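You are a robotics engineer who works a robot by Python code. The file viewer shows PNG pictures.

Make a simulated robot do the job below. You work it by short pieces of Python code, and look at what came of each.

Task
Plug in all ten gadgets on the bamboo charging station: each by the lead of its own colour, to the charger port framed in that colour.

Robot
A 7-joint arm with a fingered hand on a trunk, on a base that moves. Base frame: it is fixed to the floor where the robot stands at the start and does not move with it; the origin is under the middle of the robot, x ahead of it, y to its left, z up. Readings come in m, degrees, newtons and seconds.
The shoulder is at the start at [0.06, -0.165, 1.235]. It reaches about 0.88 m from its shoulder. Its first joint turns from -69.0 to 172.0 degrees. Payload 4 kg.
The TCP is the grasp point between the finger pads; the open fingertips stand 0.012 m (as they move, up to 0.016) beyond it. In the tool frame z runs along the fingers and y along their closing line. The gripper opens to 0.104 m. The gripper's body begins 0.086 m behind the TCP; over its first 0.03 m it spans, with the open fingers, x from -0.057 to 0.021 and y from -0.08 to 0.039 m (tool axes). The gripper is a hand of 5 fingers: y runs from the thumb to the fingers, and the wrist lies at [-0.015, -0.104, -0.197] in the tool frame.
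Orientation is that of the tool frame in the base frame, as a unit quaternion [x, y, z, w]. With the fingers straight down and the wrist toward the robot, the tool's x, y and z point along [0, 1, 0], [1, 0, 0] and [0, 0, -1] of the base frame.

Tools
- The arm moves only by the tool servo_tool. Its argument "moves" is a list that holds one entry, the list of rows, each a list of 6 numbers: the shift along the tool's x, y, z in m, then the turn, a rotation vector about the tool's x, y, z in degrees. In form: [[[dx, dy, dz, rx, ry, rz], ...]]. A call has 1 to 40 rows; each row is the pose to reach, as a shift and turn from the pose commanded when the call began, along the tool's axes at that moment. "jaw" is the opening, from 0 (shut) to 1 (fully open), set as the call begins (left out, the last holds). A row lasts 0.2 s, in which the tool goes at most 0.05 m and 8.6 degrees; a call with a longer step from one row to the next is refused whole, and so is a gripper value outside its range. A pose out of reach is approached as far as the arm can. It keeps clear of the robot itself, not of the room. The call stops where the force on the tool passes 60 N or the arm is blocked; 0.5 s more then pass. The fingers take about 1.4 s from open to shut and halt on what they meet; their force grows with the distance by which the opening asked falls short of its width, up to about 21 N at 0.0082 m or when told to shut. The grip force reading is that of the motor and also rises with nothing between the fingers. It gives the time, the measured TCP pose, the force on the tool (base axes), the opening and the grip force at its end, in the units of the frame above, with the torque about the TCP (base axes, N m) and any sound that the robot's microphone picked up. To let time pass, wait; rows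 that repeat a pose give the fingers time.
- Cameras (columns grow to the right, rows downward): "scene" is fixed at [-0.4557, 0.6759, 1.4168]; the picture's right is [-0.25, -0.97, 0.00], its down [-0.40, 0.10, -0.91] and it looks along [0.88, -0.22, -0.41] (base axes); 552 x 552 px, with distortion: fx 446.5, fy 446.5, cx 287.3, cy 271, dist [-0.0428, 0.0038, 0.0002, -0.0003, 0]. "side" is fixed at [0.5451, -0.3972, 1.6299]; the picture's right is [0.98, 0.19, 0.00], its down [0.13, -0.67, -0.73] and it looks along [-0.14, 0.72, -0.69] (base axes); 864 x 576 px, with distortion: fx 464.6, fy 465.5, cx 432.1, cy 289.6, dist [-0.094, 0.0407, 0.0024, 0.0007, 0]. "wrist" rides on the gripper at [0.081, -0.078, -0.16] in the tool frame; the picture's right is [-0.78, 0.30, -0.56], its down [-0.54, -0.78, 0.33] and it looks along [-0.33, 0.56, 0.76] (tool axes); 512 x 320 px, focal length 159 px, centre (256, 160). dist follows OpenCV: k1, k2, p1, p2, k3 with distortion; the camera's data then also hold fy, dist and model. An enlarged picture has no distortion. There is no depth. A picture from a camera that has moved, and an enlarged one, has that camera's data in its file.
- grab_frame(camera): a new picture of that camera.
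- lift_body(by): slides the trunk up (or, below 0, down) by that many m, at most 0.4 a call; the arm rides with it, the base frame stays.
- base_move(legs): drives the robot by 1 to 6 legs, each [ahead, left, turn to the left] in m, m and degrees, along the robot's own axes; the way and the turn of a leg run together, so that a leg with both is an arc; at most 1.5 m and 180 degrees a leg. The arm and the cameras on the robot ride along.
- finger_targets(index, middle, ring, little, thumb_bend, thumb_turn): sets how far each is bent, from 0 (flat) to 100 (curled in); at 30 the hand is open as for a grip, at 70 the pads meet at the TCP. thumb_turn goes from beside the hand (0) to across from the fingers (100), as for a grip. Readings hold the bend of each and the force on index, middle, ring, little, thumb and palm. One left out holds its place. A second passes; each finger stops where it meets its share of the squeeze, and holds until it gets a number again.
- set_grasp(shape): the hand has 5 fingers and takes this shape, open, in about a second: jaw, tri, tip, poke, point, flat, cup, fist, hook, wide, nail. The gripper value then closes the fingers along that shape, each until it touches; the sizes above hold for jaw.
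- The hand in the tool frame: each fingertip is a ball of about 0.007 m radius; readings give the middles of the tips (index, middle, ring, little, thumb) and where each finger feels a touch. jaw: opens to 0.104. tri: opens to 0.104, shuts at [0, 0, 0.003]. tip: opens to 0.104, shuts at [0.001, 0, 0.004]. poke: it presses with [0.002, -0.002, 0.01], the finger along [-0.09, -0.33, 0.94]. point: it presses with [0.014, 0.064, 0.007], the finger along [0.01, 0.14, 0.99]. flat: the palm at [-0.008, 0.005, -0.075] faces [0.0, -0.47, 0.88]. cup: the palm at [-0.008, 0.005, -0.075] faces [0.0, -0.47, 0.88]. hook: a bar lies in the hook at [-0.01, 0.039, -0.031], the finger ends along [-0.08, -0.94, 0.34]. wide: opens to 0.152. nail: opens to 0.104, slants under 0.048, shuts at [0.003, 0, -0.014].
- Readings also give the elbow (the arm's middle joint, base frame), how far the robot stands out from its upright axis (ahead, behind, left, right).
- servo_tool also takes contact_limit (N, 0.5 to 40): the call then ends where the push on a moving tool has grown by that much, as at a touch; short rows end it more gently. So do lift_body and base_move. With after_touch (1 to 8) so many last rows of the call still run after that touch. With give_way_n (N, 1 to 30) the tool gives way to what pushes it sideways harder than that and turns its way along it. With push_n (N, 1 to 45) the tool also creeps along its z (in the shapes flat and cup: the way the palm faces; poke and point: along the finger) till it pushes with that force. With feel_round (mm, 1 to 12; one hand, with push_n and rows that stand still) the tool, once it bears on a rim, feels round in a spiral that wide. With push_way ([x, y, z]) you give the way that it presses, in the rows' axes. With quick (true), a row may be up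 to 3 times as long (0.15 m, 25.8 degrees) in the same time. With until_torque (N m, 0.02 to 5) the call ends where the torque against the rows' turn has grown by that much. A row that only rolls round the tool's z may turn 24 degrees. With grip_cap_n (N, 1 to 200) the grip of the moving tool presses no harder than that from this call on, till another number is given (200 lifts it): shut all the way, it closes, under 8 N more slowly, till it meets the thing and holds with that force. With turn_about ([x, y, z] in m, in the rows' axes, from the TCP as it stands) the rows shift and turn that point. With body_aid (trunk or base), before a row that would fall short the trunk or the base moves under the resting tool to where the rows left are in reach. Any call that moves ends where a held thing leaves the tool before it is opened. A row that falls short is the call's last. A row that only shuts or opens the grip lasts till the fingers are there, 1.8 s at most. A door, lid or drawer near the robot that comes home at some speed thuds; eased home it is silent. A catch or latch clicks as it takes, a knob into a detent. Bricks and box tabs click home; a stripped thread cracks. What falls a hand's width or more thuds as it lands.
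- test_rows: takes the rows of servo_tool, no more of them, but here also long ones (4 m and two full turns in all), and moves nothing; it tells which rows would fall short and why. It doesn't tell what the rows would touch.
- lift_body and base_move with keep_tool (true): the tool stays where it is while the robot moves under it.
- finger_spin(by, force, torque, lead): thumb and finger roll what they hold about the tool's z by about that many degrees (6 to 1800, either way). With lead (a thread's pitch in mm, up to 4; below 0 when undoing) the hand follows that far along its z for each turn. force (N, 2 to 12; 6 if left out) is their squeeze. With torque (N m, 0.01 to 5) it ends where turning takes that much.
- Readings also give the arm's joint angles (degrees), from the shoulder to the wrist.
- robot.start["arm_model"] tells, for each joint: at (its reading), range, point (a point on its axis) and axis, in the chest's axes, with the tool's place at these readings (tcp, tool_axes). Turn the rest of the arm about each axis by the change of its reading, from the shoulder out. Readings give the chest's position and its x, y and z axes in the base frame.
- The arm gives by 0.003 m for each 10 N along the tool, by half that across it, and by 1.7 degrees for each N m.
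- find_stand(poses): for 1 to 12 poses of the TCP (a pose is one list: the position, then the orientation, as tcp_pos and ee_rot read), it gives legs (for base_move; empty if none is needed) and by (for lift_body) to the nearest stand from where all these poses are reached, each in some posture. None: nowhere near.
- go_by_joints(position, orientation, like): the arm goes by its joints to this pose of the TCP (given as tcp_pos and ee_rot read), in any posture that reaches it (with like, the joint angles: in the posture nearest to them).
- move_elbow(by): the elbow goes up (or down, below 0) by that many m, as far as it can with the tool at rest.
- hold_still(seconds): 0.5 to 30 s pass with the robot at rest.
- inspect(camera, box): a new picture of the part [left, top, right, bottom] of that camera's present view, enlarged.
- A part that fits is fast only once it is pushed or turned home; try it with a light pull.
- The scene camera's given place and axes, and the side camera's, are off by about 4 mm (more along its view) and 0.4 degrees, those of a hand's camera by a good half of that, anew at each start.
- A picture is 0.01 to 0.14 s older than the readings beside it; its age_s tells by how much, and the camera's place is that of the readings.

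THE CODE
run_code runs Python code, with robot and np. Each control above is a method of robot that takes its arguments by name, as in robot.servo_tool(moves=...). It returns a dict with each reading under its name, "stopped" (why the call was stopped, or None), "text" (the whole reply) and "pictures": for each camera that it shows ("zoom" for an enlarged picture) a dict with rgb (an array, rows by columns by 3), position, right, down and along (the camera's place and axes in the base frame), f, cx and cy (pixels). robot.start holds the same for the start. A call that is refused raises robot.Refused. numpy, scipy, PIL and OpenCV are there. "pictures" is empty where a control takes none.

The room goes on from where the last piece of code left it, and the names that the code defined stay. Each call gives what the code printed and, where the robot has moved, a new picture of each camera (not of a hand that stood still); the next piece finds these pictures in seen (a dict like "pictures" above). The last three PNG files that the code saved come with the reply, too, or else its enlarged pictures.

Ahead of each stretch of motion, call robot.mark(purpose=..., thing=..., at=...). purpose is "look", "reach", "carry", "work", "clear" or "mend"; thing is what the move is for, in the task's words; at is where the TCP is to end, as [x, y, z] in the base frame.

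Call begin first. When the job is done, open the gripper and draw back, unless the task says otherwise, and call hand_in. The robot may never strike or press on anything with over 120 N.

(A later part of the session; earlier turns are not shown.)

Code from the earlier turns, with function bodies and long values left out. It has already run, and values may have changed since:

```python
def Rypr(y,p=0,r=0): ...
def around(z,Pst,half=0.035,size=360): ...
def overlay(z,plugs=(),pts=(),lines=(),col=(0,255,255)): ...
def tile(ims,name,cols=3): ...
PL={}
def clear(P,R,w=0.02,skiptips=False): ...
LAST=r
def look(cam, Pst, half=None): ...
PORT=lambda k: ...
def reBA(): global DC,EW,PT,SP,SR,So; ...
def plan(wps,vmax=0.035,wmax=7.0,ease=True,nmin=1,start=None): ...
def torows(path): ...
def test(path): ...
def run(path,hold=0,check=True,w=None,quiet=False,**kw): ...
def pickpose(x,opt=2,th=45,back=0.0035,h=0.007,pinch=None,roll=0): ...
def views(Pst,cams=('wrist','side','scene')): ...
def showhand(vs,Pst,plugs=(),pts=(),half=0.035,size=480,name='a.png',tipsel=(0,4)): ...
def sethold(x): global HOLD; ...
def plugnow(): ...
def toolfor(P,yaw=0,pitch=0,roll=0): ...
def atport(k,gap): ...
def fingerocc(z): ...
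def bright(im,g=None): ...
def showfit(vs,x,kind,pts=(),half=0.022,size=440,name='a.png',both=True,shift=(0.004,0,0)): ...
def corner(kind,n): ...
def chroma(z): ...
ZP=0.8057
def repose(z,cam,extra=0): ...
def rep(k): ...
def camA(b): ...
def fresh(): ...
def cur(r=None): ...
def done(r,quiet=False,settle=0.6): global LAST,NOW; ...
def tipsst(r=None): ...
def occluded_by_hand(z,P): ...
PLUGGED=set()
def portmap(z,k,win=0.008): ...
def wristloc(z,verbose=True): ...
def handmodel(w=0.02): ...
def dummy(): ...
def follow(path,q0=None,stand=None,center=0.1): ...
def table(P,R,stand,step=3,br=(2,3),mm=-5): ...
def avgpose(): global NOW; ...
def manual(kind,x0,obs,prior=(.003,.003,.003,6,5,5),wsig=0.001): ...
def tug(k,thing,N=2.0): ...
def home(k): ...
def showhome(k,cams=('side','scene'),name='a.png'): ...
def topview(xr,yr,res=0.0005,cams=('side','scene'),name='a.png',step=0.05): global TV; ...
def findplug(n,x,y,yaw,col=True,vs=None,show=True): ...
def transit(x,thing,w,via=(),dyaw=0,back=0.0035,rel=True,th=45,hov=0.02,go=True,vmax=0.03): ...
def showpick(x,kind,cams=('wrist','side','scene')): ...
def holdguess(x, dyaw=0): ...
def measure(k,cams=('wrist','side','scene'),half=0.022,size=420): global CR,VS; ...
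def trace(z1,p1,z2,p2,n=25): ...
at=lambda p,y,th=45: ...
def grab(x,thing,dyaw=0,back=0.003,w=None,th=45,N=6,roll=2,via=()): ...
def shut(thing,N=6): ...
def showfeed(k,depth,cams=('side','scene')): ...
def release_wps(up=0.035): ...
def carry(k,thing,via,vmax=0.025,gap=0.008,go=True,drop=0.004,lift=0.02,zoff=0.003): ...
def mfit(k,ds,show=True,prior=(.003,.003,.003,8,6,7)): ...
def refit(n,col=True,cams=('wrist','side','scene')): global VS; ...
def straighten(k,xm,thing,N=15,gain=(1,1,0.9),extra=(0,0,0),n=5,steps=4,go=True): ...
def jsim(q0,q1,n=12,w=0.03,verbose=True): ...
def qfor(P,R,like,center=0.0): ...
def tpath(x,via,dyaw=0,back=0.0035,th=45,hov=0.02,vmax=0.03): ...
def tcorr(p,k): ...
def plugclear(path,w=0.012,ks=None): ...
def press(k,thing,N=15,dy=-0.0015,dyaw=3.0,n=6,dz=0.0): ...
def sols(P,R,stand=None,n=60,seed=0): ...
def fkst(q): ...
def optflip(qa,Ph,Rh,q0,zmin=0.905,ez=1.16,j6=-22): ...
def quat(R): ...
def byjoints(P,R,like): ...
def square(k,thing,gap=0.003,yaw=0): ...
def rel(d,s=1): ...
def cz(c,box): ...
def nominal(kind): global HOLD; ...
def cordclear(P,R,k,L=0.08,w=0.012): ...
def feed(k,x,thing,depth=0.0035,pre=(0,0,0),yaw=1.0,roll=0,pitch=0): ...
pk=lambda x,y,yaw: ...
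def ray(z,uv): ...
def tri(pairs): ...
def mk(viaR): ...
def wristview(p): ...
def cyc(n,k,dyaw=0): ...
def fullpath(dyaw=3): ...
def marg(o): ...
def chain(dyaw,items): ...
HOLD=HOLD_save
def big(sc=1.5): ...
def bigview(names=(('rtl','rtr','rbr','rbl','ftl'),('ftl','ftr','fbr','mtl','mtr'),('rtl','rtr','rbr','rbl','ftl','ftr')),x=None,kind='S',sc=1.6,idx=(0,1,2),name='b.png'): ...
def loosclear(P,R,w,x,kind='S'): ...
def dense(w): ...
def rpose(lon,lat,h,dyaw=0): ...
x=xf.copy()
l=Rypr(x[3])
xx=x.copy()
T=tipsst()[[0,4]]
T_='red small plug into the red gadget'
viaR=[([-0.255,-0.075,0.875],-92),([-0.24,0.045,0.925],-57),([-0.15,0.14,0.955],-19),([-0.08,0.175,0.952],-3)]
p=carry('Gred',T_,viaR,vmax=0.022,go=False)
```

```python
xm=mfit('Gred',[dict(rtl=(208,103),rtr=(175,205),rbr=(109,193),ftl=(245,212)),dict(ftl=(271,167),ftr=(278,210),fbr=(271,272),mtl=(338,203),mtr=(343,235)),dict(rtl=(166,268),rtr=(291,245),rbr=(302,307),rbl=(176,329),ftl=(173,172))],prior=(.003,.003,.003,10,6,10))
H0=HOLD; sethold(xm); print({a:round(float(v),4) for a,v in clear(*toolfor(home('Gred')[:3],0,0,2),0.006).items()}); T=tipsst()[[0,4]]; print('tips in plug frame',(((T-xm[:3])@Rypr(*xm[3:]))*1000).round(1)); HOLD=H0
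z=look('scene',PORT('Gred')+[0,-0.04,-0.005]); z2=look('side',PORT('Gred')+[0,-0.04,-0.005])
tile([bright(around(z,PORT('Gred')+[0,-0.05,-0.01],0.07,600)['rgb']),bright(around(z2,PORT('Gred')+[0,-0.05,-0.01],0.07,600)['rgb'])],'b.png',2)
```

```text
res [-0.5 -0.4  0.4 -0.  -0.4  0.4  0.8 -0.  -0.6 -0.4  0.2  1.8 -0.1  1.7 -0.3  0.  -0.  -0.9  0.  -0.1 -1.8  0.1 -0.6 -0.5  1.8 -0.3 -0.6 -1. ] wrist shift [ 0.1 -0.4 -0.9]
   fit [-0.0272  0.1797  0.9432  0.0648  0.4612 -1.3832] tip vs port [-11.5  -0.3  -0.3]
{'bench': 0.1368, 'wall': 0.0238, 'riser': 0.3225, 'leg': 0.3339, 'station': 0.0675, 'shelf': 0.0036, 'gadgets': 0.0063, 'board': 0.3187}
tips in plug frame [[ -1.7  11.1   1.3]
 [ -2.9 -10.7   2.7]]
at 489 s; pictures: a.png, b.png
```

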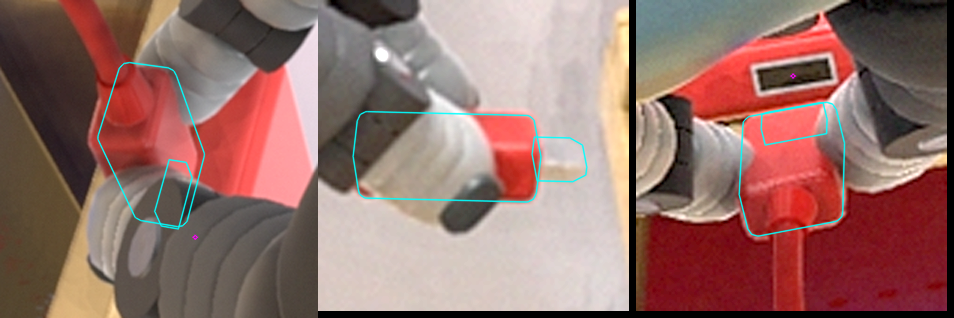

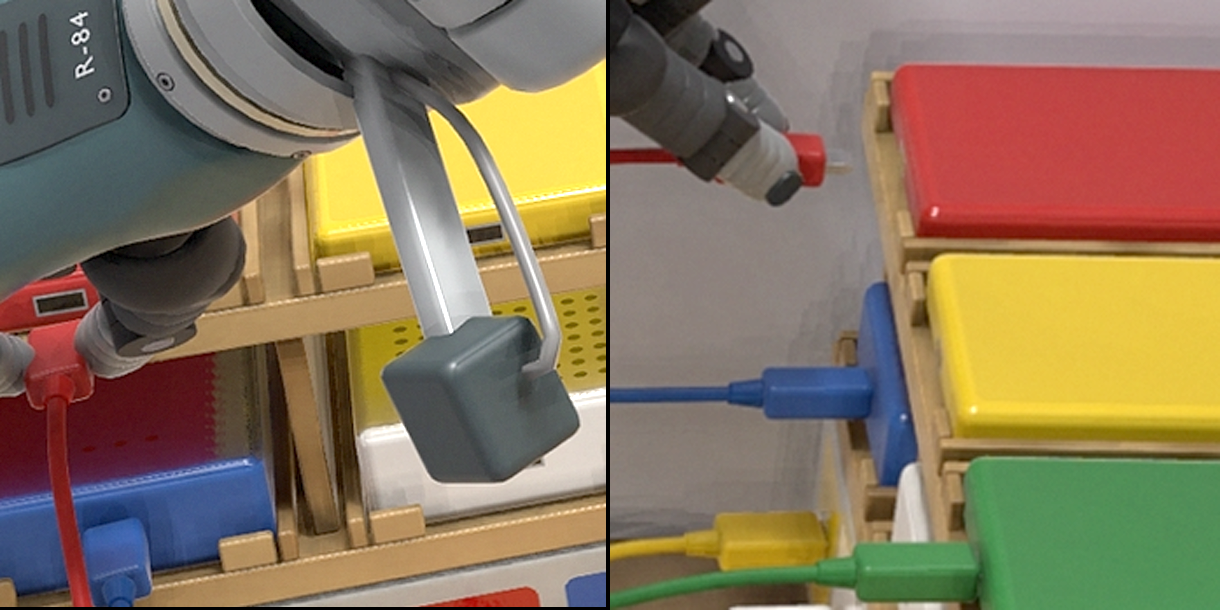

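```python
feed('Gred',xm,T_,depth=0.0033,yaw=-0.3,roll=2,pre=(0,-0.0004,-0.0001))
measure('Gred'); bigview(sc=1.5)
```

```text
feed: F [-2.5 -0.2 -0.2] [0.0009, 0.0102, 0.005] [0.001, -0.012, 0.0028]
   tip vs port mm [ 2.9 -0.8  1.1] (home at 6.8) ypr [0.1 0.2 2. ] ff 18.6 18.9 tq [ 0.03  0.03 -0.01]
   expected [-0.0128  0.1792  0.9444  0.062   0.1684  2.0268] port [0.0036 0.18   0.9433] offsets [0, 420, 840] grip 20.8
0 rtl (226, 91); 0 rtr (196, 192); 0 rbr (129, 182); 0 rbl (160, 82); 0 ftl (265, 199); 
1 ftl (287, 153); 1 ftr (296, 208); 1 fbr (288, 268); 1 mtl (355, 190); 1 mtr (361, 223); 
2 rtl (144, 252); 2 rtr (263, 236); 2 rbr (273, 297); 2 rbl (154, 313); 2 ftl (149, 155); 2 ftr (266, 140);
at 492 s; pictures: scene, wrist, side, a.png, b.png
```

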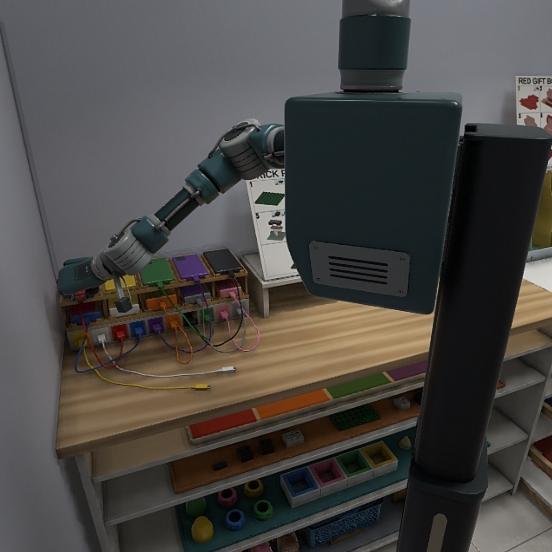

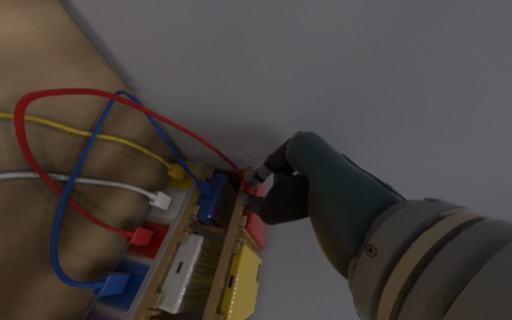

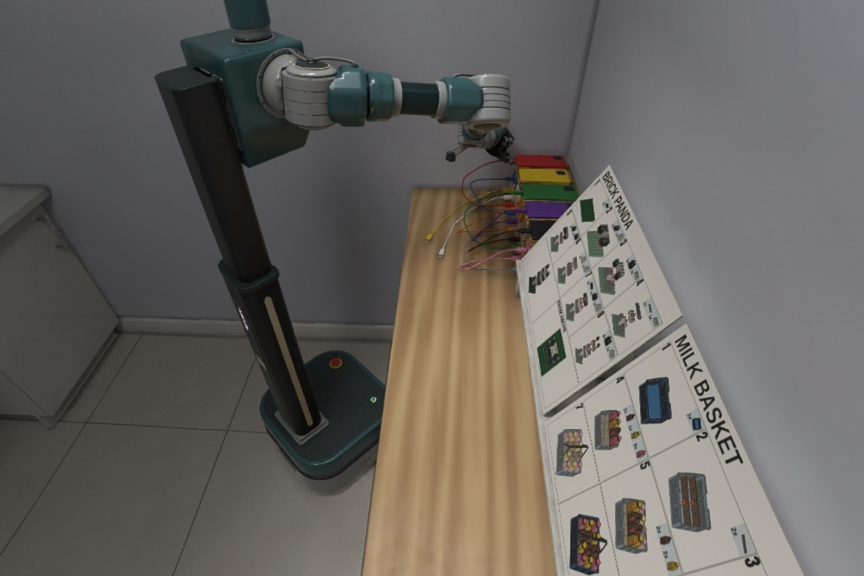

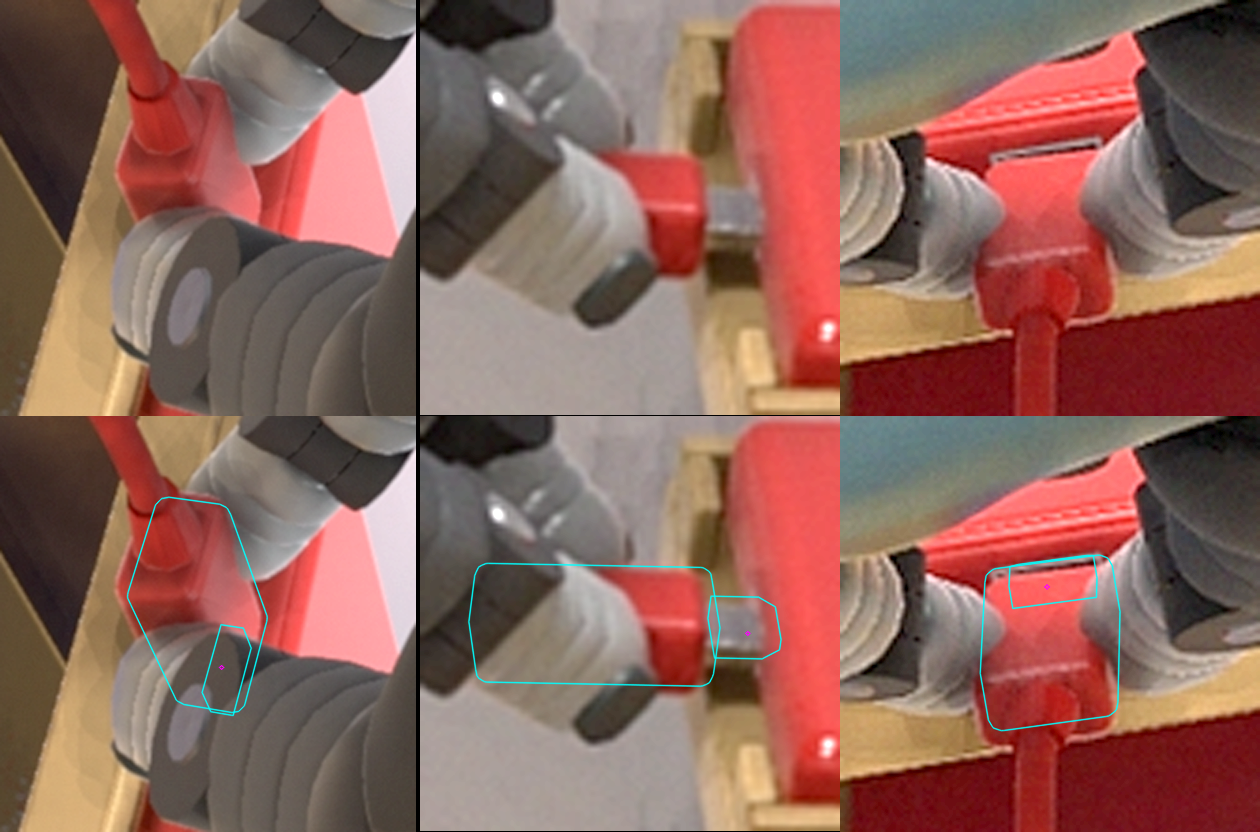

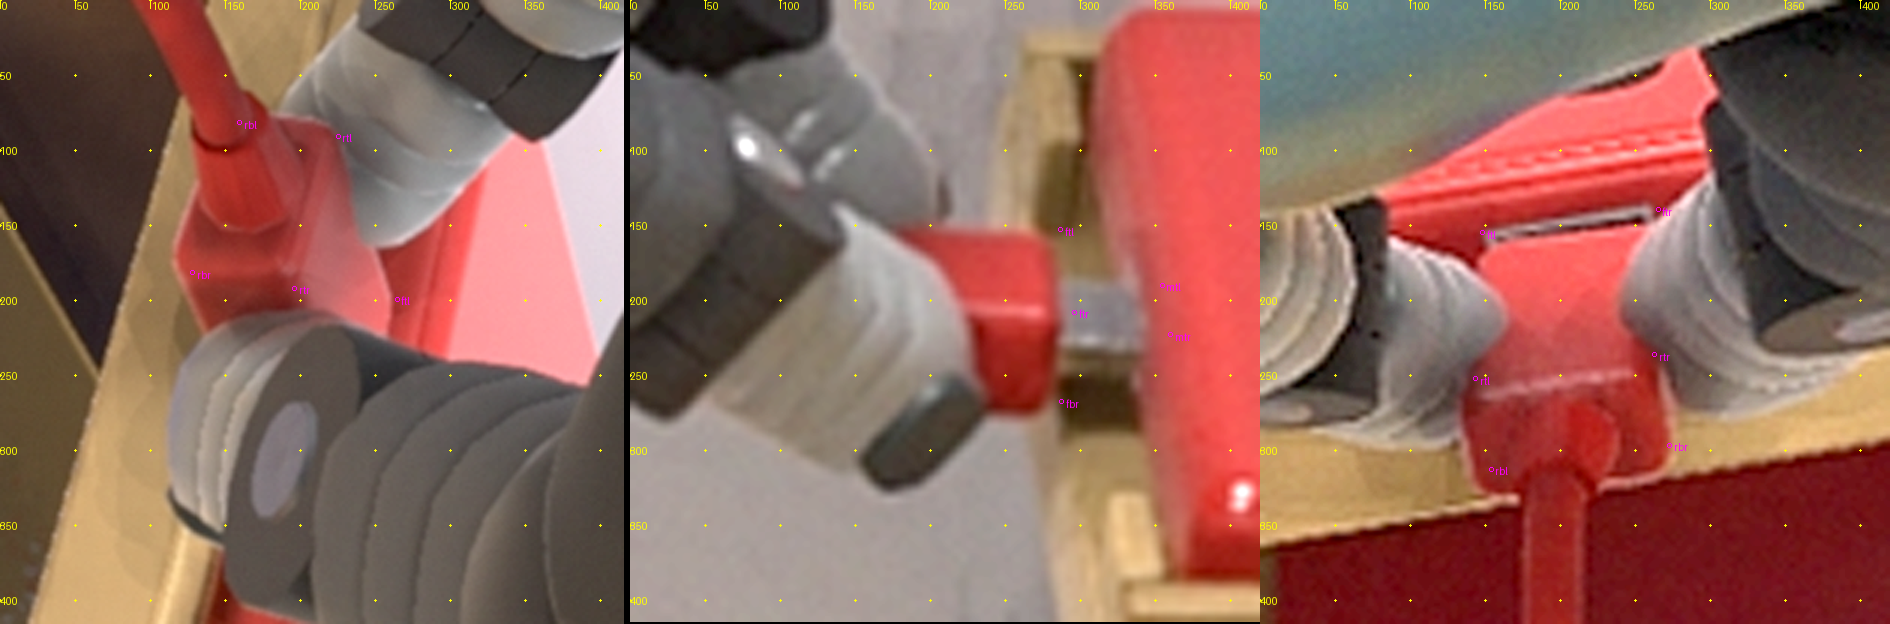

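```python
if press('Gred',T_,N=15,dy=-0.0006,dyaw=0.5,n=7,dz=0.0005):
    tug('Gred',T_); PLUGGED.add('Gred')
showhome('Gred')
```

```text
mean force: [-13.27, -2.74, 1.79]
   press: F [-15.2  -1.4   1.8]
   tip vs port mm [5.5 1.3 0.9] (home at 6.8) ypr [0.8 0.7 1.9] ff 22.5 25.4 tq [-0.07  0.08 -0.06]
at 494 s; pictures: scene, wrist, side, a.png
```

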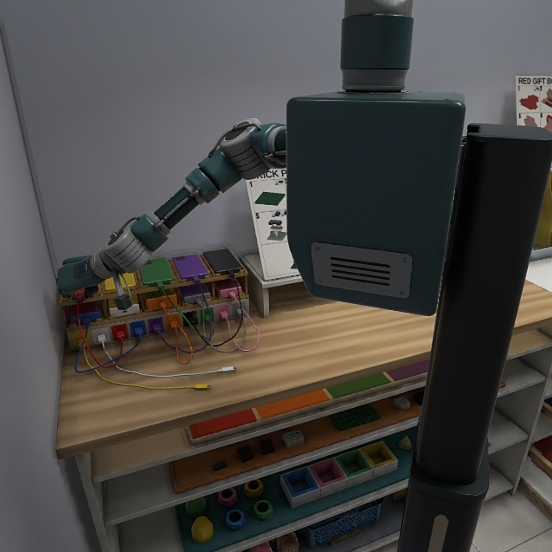

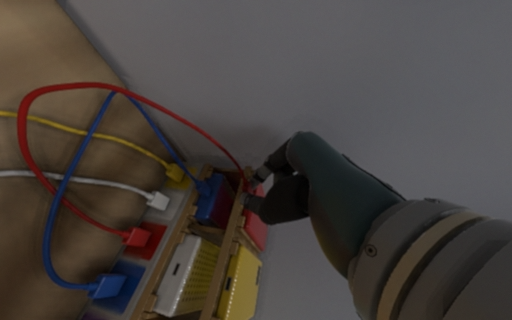

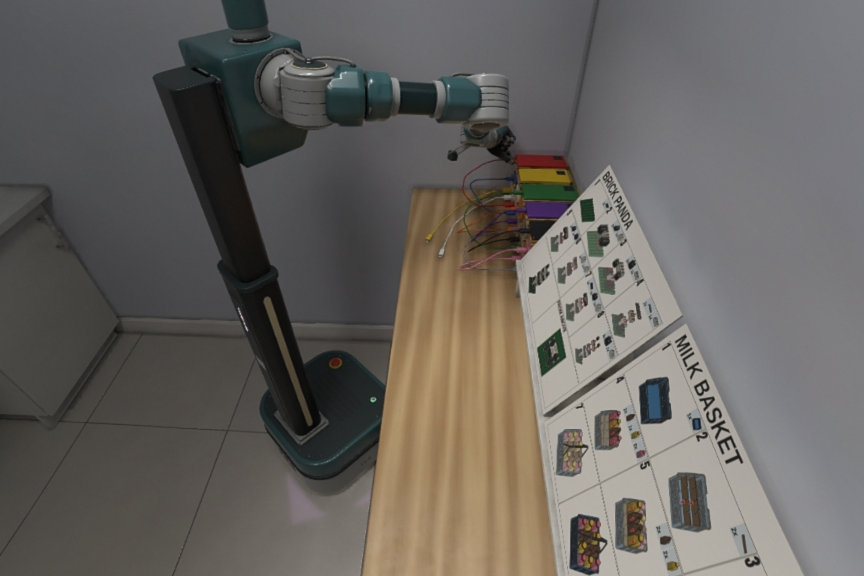

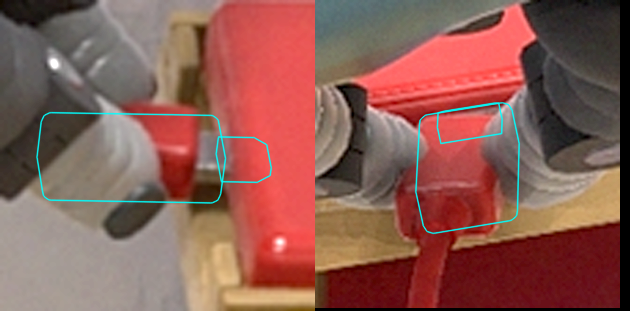

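```python
measure('Gred'); bigview(sc=1.5); print(LAST['fingertips'][0],LAST['fingertips'][4])
```

```text
expected [-0.0102  0.1811  0.9444  0.7571  0.7492  1.8584] port [0.0036 0.18   0.9433] offsets [0, 424, 848] grip 21.4
0 rtl (230, 91); 0 rtr (201, 194); 0 rbr (132, 184); 0 rbl (163, 82); 0 ftl (270, 202); 
1 ftl (285, 155); 1 ftr (296, 210); 1 fbr (286, 270); 1 mtl (352, 193); 1 mtr (359, 226); 
2 rtl (145, 251); 2 rtr (264, 234); 2 rbr (275, 295); 2 rbl (156, 312); 2 ftl (148, 157); 2 ftr (265, 141); 
[0.0009, 0.0102, 0.005] [0.0023, -0.0114, 0.0027]
at 494 s; pictures: a.png, b.png
```

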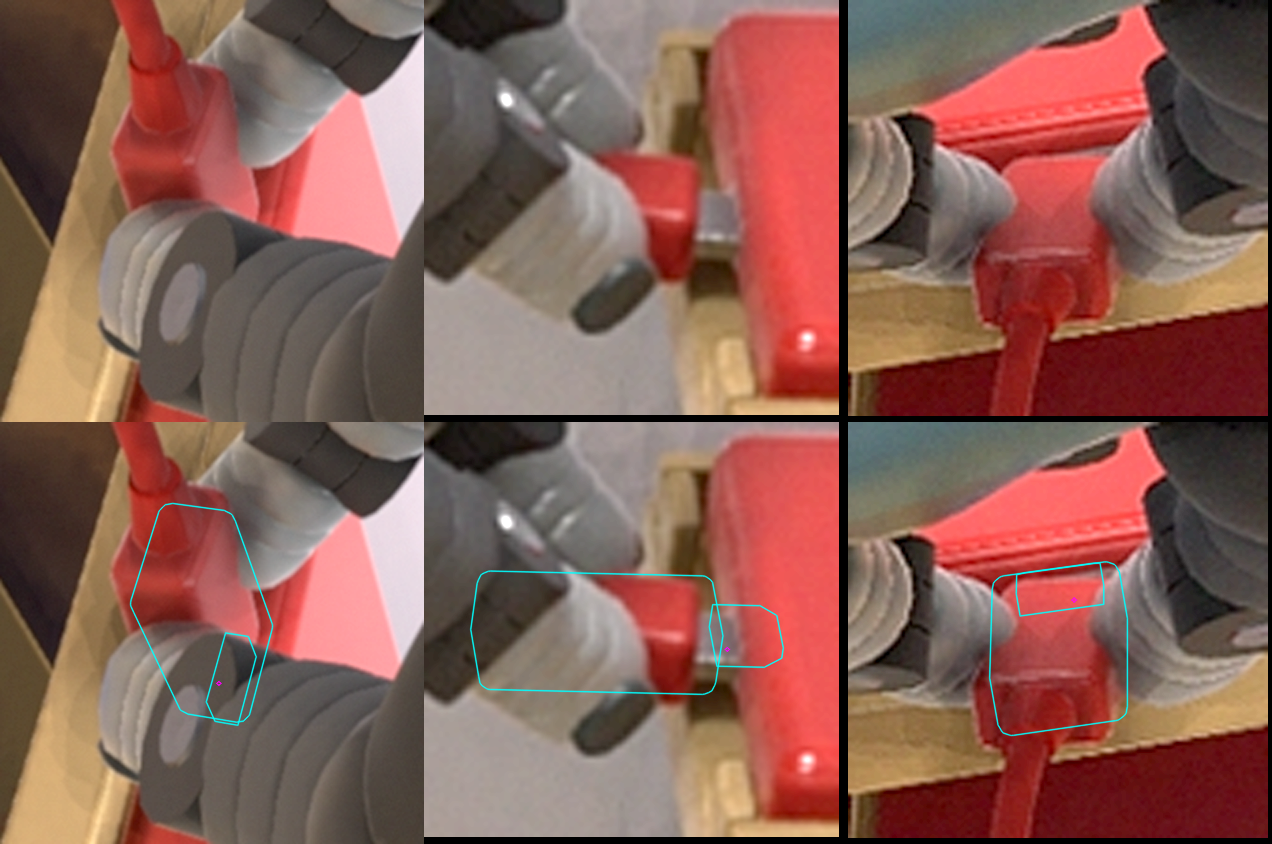

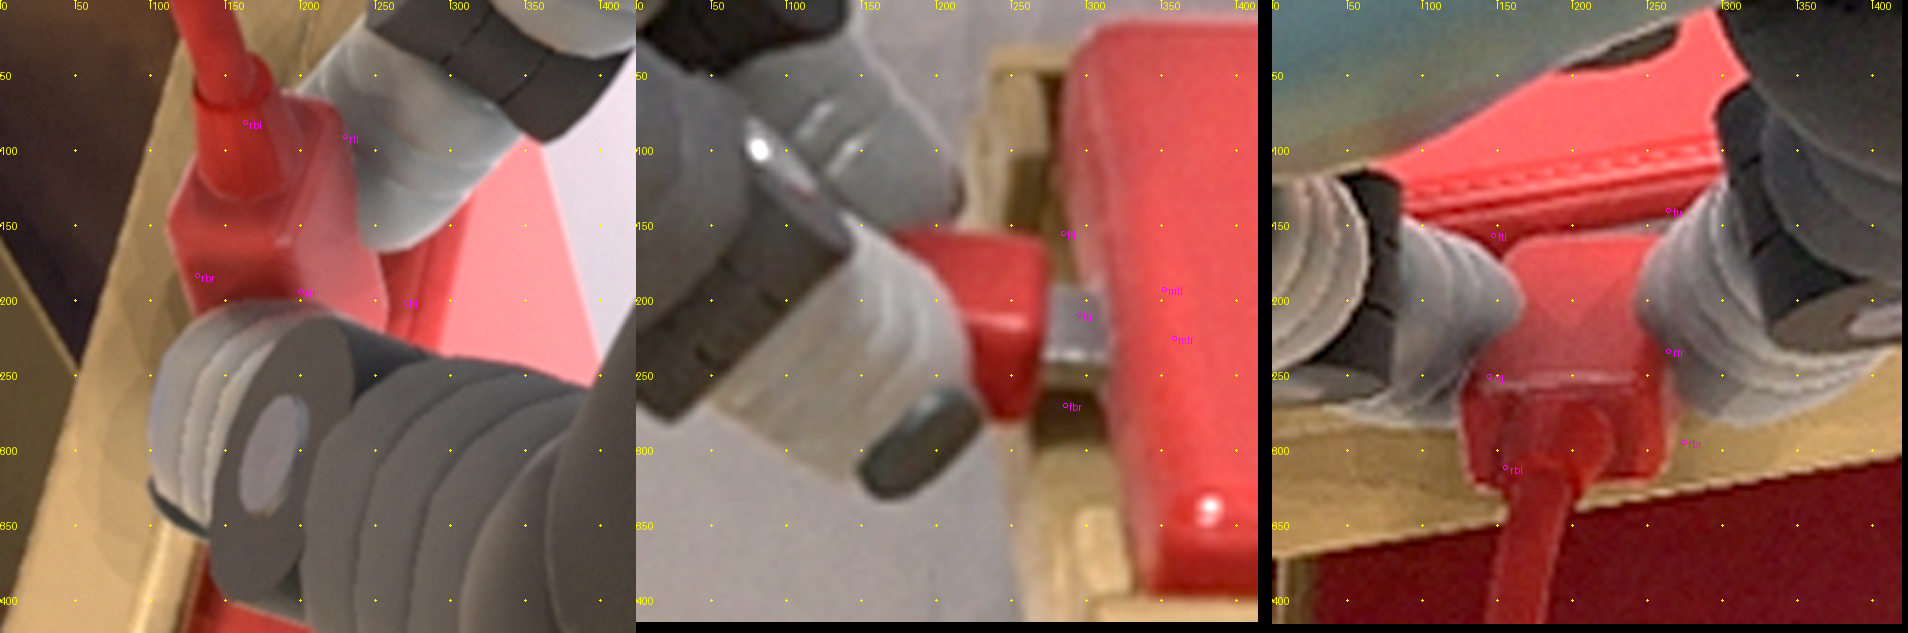

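```python
xq=mfit('Gred',[dict(rtl=(222,73),rtr=(188,165),rbr=(116,150),ftl=(255,200)),dict(ftl=(269,162),ftr=(270,217),fbr=(260,277)),dict(rtl=(130,257),rtr=(254,250),rbr=(258,312),rbl=(136,322),ftl=(162,162))],prior=(.003,.003,.003,10,6,10))
straighten('Gred',xq,T_,N=15,gain=(.6,1,.55),n=7,steps=3,go=False)
```

```text
res [ 0.2 -1.1 -0.8  0.   0.4  0.6  0.4  0.5  0.3 -0.3 -0.4  0.9 -0.2  0.3  0.4  0.5 -1.1  0.1  0.  -0.2  1.  -0.8 -0.9  0. ] wrist shift [-0.1  0.1 -0.9]
   fit [-0.0124  0.1813  0.9442 -5.0063  1.3132  4.217 ] tip vs port [ 3.2 -0.4  0.5]
clear {'wall': 0.023, 'shelf': 0.0041, 'gadgets': 0.0067} shift [-0.2 -0.7 -0.5] every row is in reach
at 494 s; pictures: scene, wrist, side, a.png
```

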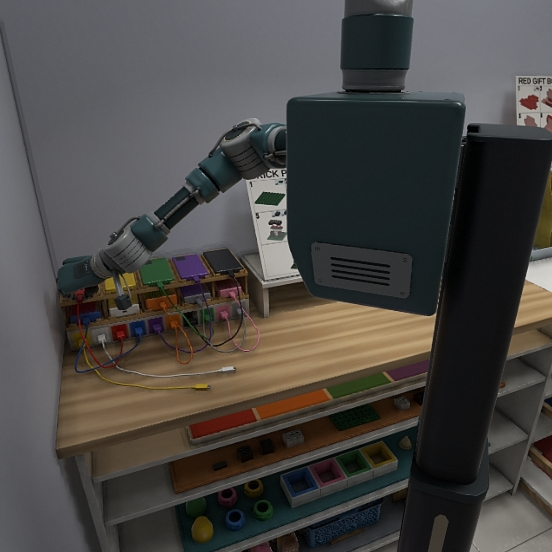

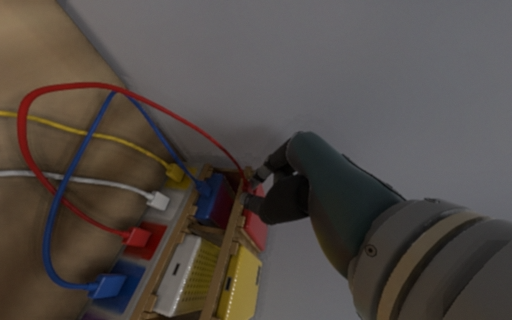

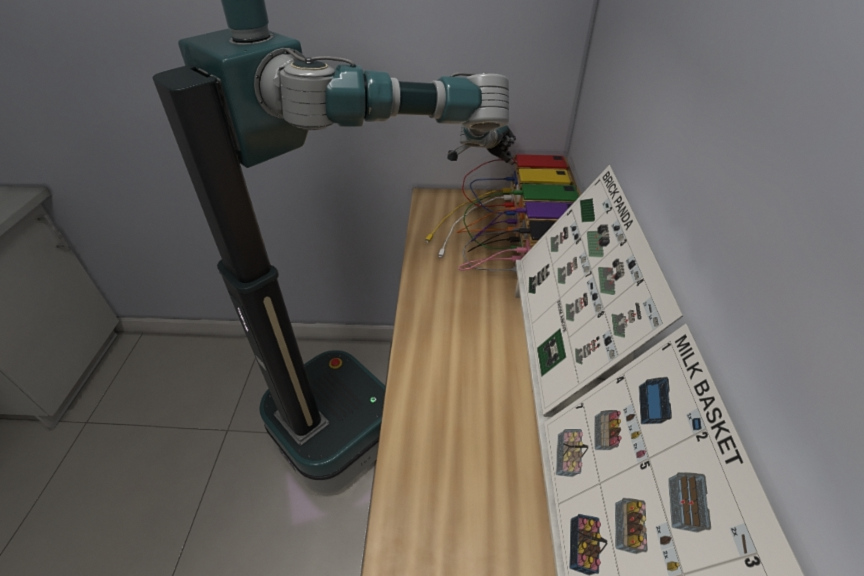

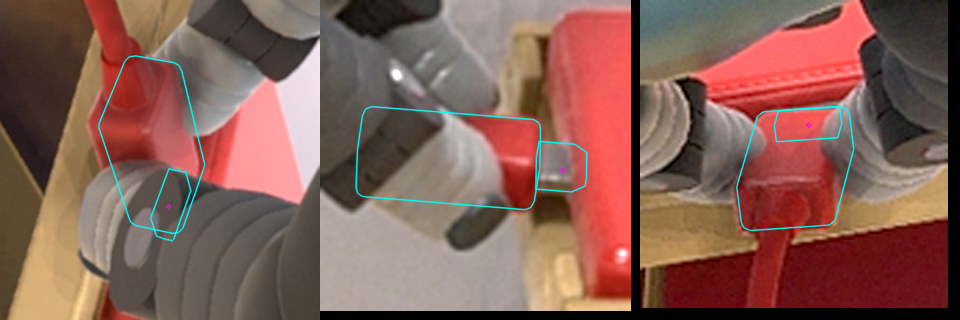

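```python
if straighten('Gred',xq,T_,N=15,gain=(.7,1,.6),extra=(0,-0.0009,0),n=7,steps=3):
    tug('Gred',T_); PLUGGED.add('Gred')
showhome('Gred')
```

```text
clear {'wall': 0.0234, 'shelf': 0.004, 'gadgets': 0.0066} shift [-0.2 -1.7 -0.5] every row is in reach
    mean force: [-13.28, -2.55, 0.85] / heard: snap
   press: F [-14.3  -1.4   0.2]
   tip vs port mm [9.6 1.2 0.2] (home at 6.8) ypr [ 4.5 -0.3 -0.4] ff 24.1 24.9 tq [-0.03  0.07 -0.02]
    mean force: [-3.7, 0.62, -0.24]
   tug: F [ 4.3  1.6 -1.4]
   tip vs port mm [ 5.  -1.7 -0.1] (home at 6.8) ypr [ 3.7 -1.  -0.3] ff 21.8 20.1 tq [0.1  0.02 0.  ]
at 498 s; pictures: scene, wrist, side, a.png
```

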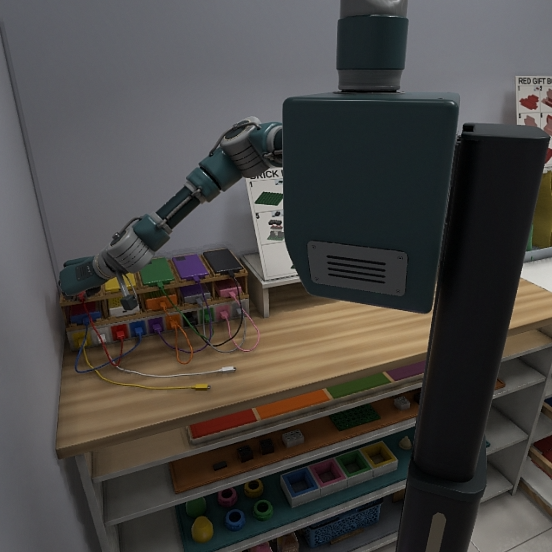

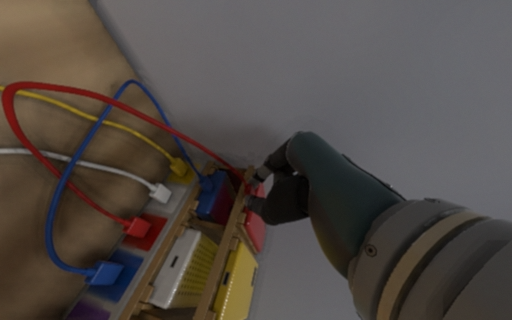

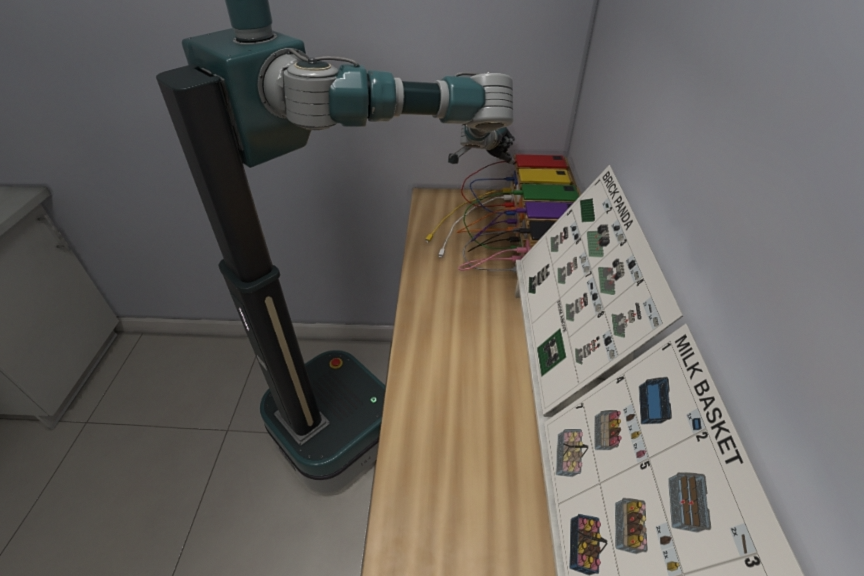

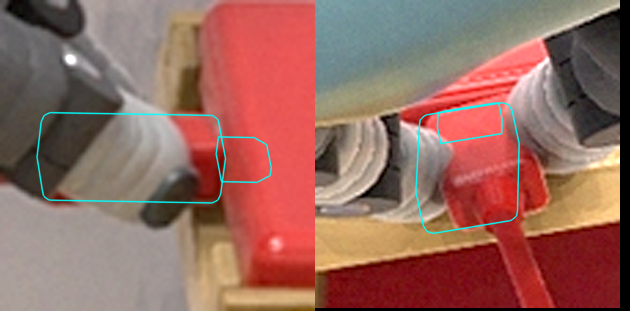

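```python
topview((-0.33,0.02),(-0.22,0.25),0.0006,['side','scene'])
for n,col in [('yellowS',True),('whiteS',False)]:
    findplug(n,PL[n][0],PL[n][1],PL[n][3],col)
```

```text
yellowS [  -0.2554   -0.0372    0.8057 -110.8038    0.        0.    ] [32, 55] 0.3
whiteS [ -0.2181  -0.105    0.8057 -97.2142   0.       0.    ] [33, 28] 0.71
at 498 s; pictures: a.png, b.png
```

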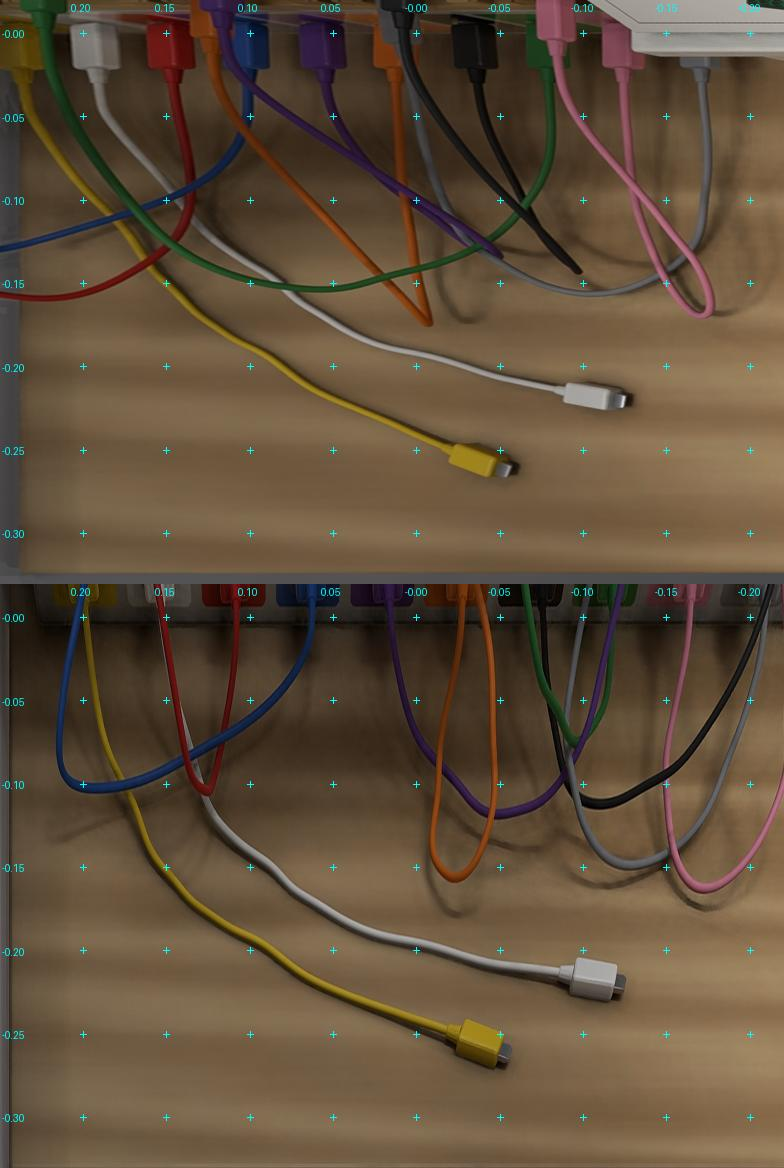

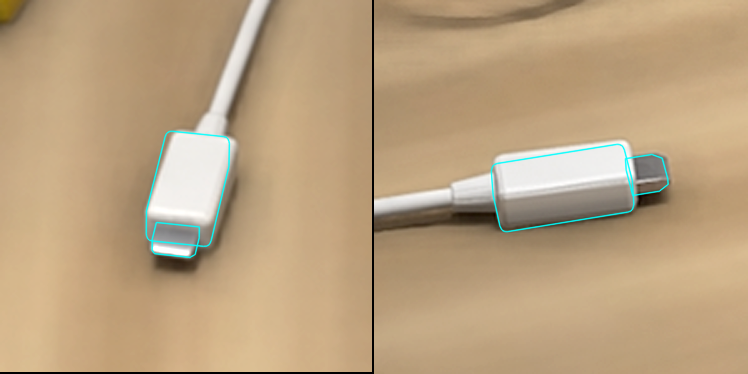

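```python
PL['whiteS']=np.array([-0.2173,-0.1054,ZP,-99.8,0,0])
T_='white small plug'
via=[at([-0.17,0.135,0.975],-18),at([-0.232,0.01,0.905],-66)]
p=tpath(PL['whiteS'],via,dyaw=0.5); print(len(p),test(p),plugclear(p[3:],0.022))
transit(PL['whiteS'],T_,0.022,via=via,dyaw=0.5)
xf=refit('whiteS',col=False)
showfit([look(c,home('Gred')[:3]) for c in ('side','scene')],home('Gred'),'S',[],both=False,size=320,name='b.png')
```

```text
23 every row is in reach {}
23 {'bench': 0.0118, 'wall': 0.0259, 'riser': 0.2133, 'leg': 0.223, 'station': 0.1084, 'shelf': 0.047, 'gadgets': 0.0436, 'board': 0.2273}
t 503.9 | P [-0.2174 -0.0972  0.8265] (settled [0.3 0.4 0.3] ) F [-0.3  0.1  0. ] w 0.0238 grip 0.0 q [  67   19 -122   83   65 -107  119] elb [-0.18 -0.16  1.18]
    off mm [-2.6 -1.2  2.4] deg [-0.2 -0.3  0.3]
whiteS [ -0.2173  -0.1054   0.8057 -99.8      0.       0.    ] -> [  -0.218    -0.1055    0.8057 -100.8256    0.        0.    ] [54, 32, 28] 0.47
at 504 s; pictures: scene, wrist, side, a.png, b.png
```

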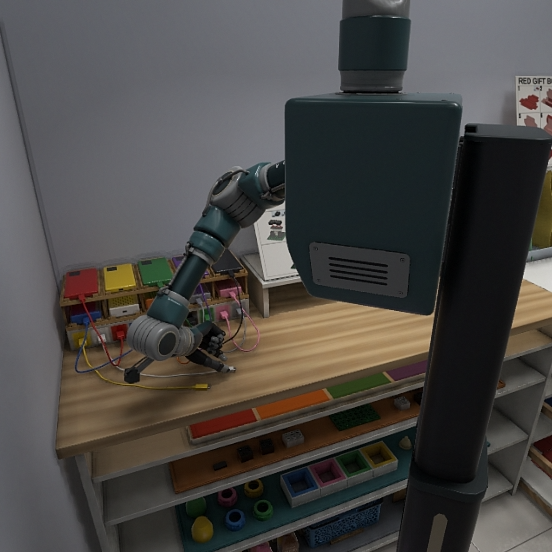

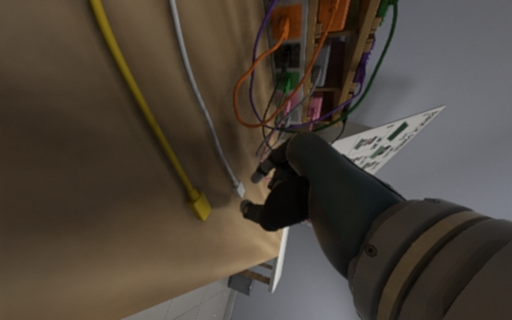

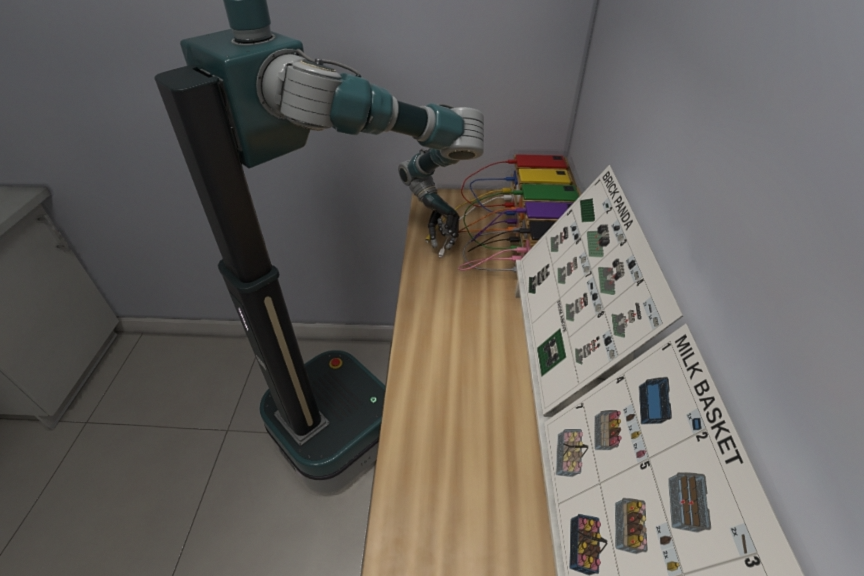

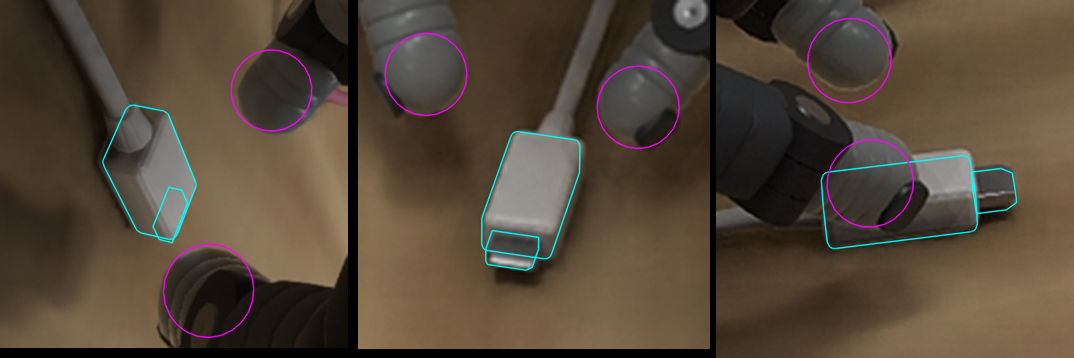

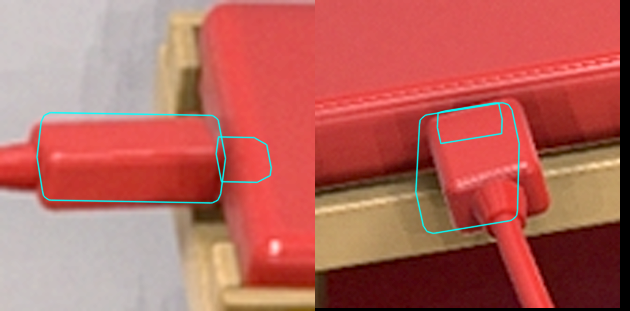

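```python
ims=[]
for c in ('scene','side'):
    z=look(c,PORT('Gred')+[-0.0,-0.0,-0.02]); ims.append(bright(around(z,PORT('Gred')+[0.0,-0.0,-0.02],0.065,700)['rgb']))
tile(ims,'b.png',2)
ims=[]
for k in ('Gred','Gblue','Ggreen','Gpurple'):
    z=look('side',home(k)[:3]); a=around(z,home(k)[:3],0.022,340); a['rgb']=bright(a['rgb']); ims.append(overlay(a,[('S',home(k))],[]))
for k in ('Gred','Gblue','Ggreen','Gpurple'):
    z=look('scene',home(k)[:3]); a=around(z,home(k)[:3],0.022,340); a['rgb']=bright(a['rgb']); ims.append(overlay(a,[('S',home(k))],[]))
tile(ims,'a.png',4)
```

```text
at 504 s; pictures: b.png, a.png
```

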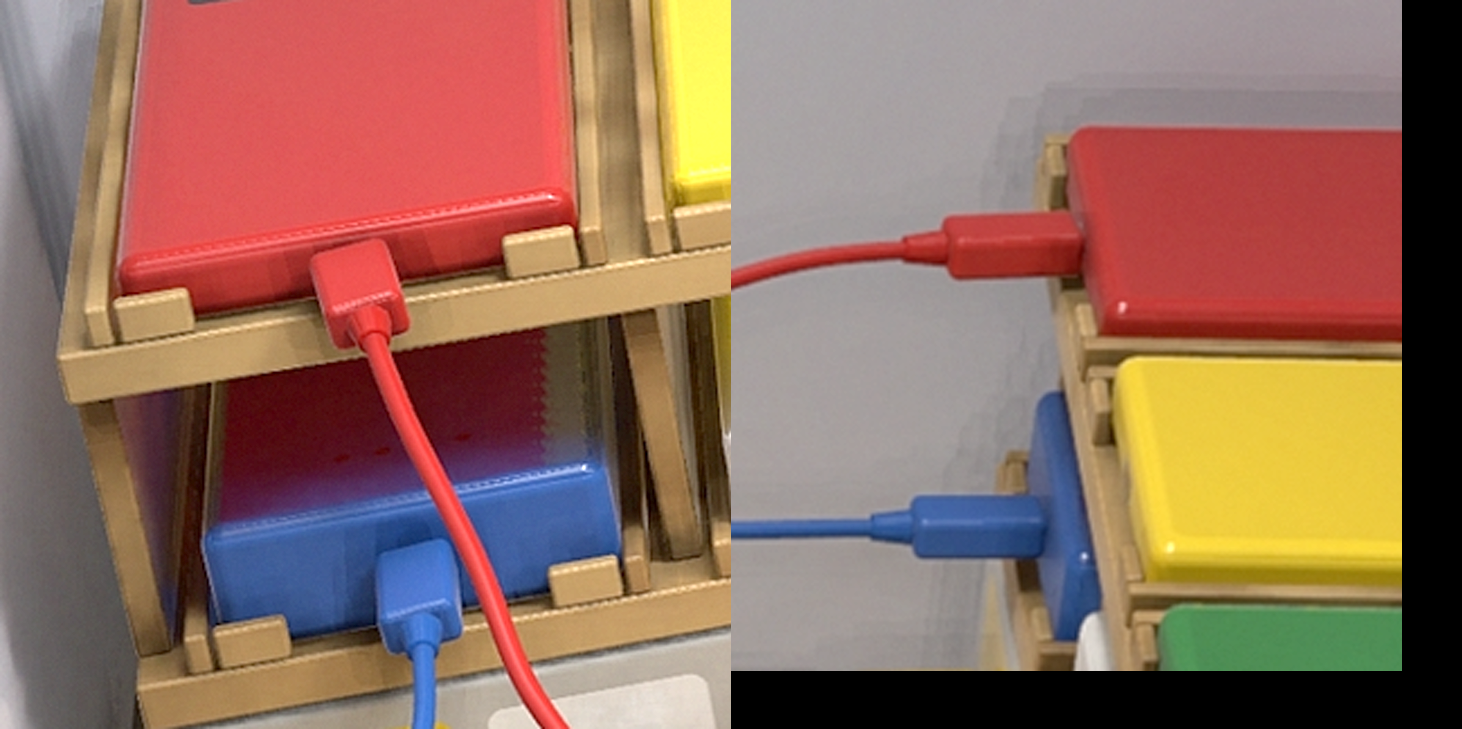

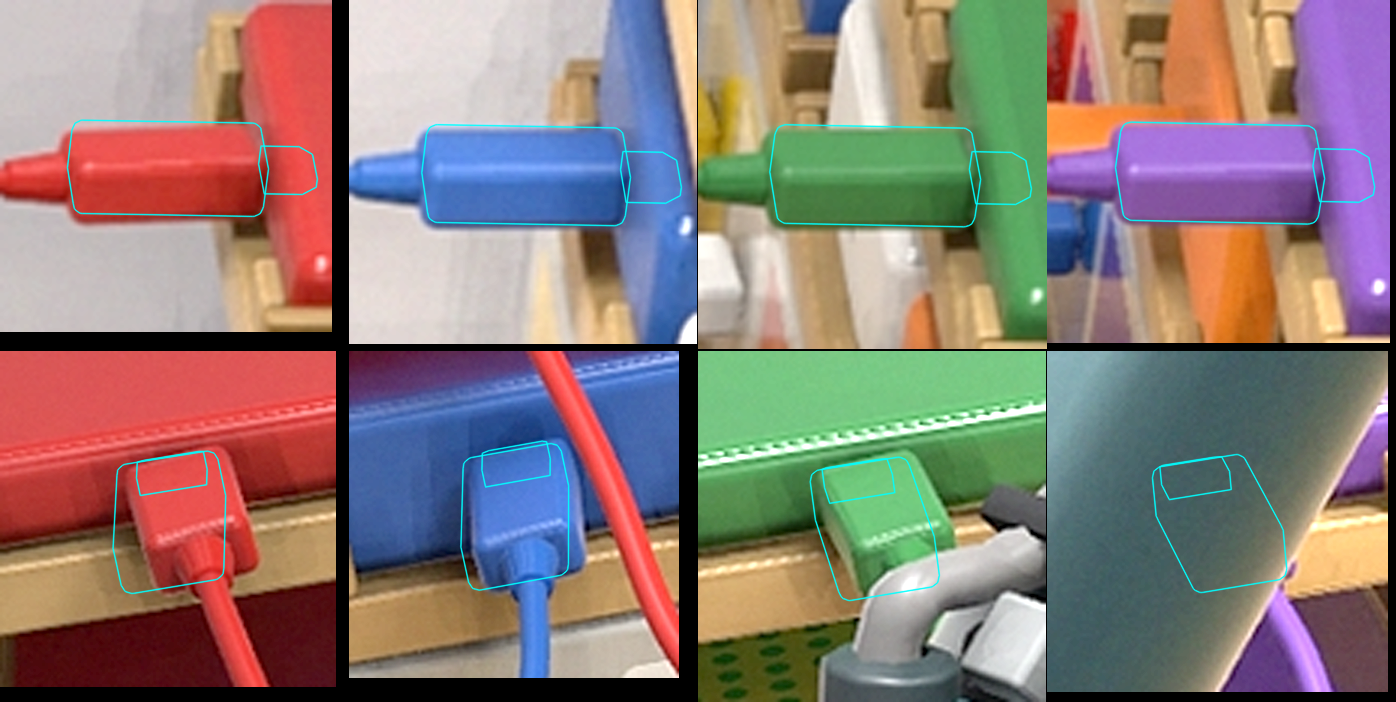

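```python
x=(PL['whiteS']+xf)/2
grab(x,T_,back=0.004,dyaw=0.5)
l=Rypr(x[3]); T=tipsst()[[0,4]]; print('tips in plug frame mm',(((T-x[:3])@l)*1000).round(1),np.round(LAST['joint angles']))
ok=LAST['finger forces'][0]+LAST['finger forces'][4]>1.5 and T[:,2].max()<0.8106 and np.abs(((T-x[:3])@l)[:,1]).min()>0.015
if ok:
    shut(T_); print(holdguess(x)); print(LAST['fingertips'][0],LAST['fingertips'][4])
    T_='white small plug into the white gadget'
    viaW=[([-0.222,-0.055,0.865],-88),([-0.21,0.035,0.905],-50),([-0.14,0.078,0.912],-15),([-0.08,0.088,0.897],-2)]
    p=carry('Gwhite',T_,viaW,vmax=0.022,go=False); print(plugclear(p))
    measure('Gwhite',size=340)
```

```text
near: [-0.6  0.7  0.2] F [-0.8  0.6  1.2]
    mean force: [-0.23, 0.89, 2.83]
down: [-0.9  1.3 -0.2] F [0.6 1.6 5.4] tips z [0.808  0.8094] ff [0.0, 0.0, 0.0, 0.2, 4.8, 0.1]
tips in plug frame mm [[ -4.9  17.9   2.3]
 [ -4.1 -19.    3.7]] [  64.   18. -122.   79.   64. -106.  120.]
    mean force: [1.42, -0.19, 5.42]
shut: grip 21.2 ff [23.6, 0.2, 0.0, 0.0, 18.8, 0.0] tips z [0.809  0.8102] apart 0.0217 F [ 1.6 -0.3  4.6]
[  -0.214    -0.1061    0.8057 -100.0445    0.        0.    ]
[0.0008, 0.0125, 0.0031] [-0.0011, -0.0091, 0.002]
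23 {'bench': 0.0293, 'station': 0.0255, 'shelf': 0.0209, 'gadgets': 0.0226} home clear 0.0038
every row is in reach
(array([  68.,   19., -122.,   85.,   65., -108.,  120.]), True, array([-0.18, -0.16,  1.19]))
(array([  73.,   13., -124.,   87.,   63., -110.,  114.]), True, array([-0.19, -0.12,  1.22]))
(array([  79.,    8., -128.,   92.,   56., -106.,  105.]), True, array([-0.2 , -0.1 ,  1.25]))
(array([  84.,    7., -133.,   97.,   46.,  -99.,   97.]), True, array([-0.2 , -0.09,  1.28]))
(array([  88.,   11., -138.,  102.,   32.,  -88.,   90.]), True, array([-0.18, -0.1 ,  1.3 ]))
(array([  92.,   19., -144.,  104.,   14.,  -72.,   83.]), True, array([-0.15, -0.15,  1.32]))
(array([  90.,   28., -145.,   96.,   -1.,  -54.,   80.]), True, array([-0.13, -0.19,  1.31]))
(array([  87.,   31., -142.,   88.,   -5.,  -46.,   78.]), True, array([-0.13, -0.21,  1.3 ]))
{}
   expected [  -0.214    -0.1061    0.8057 -100.0445    0.        0.    ] port [0.0036 0.0899 0.8835] offsets [0, 360, 720] grip 21.2
at 508 s; pictures: scene, wrist, side, a.png
```

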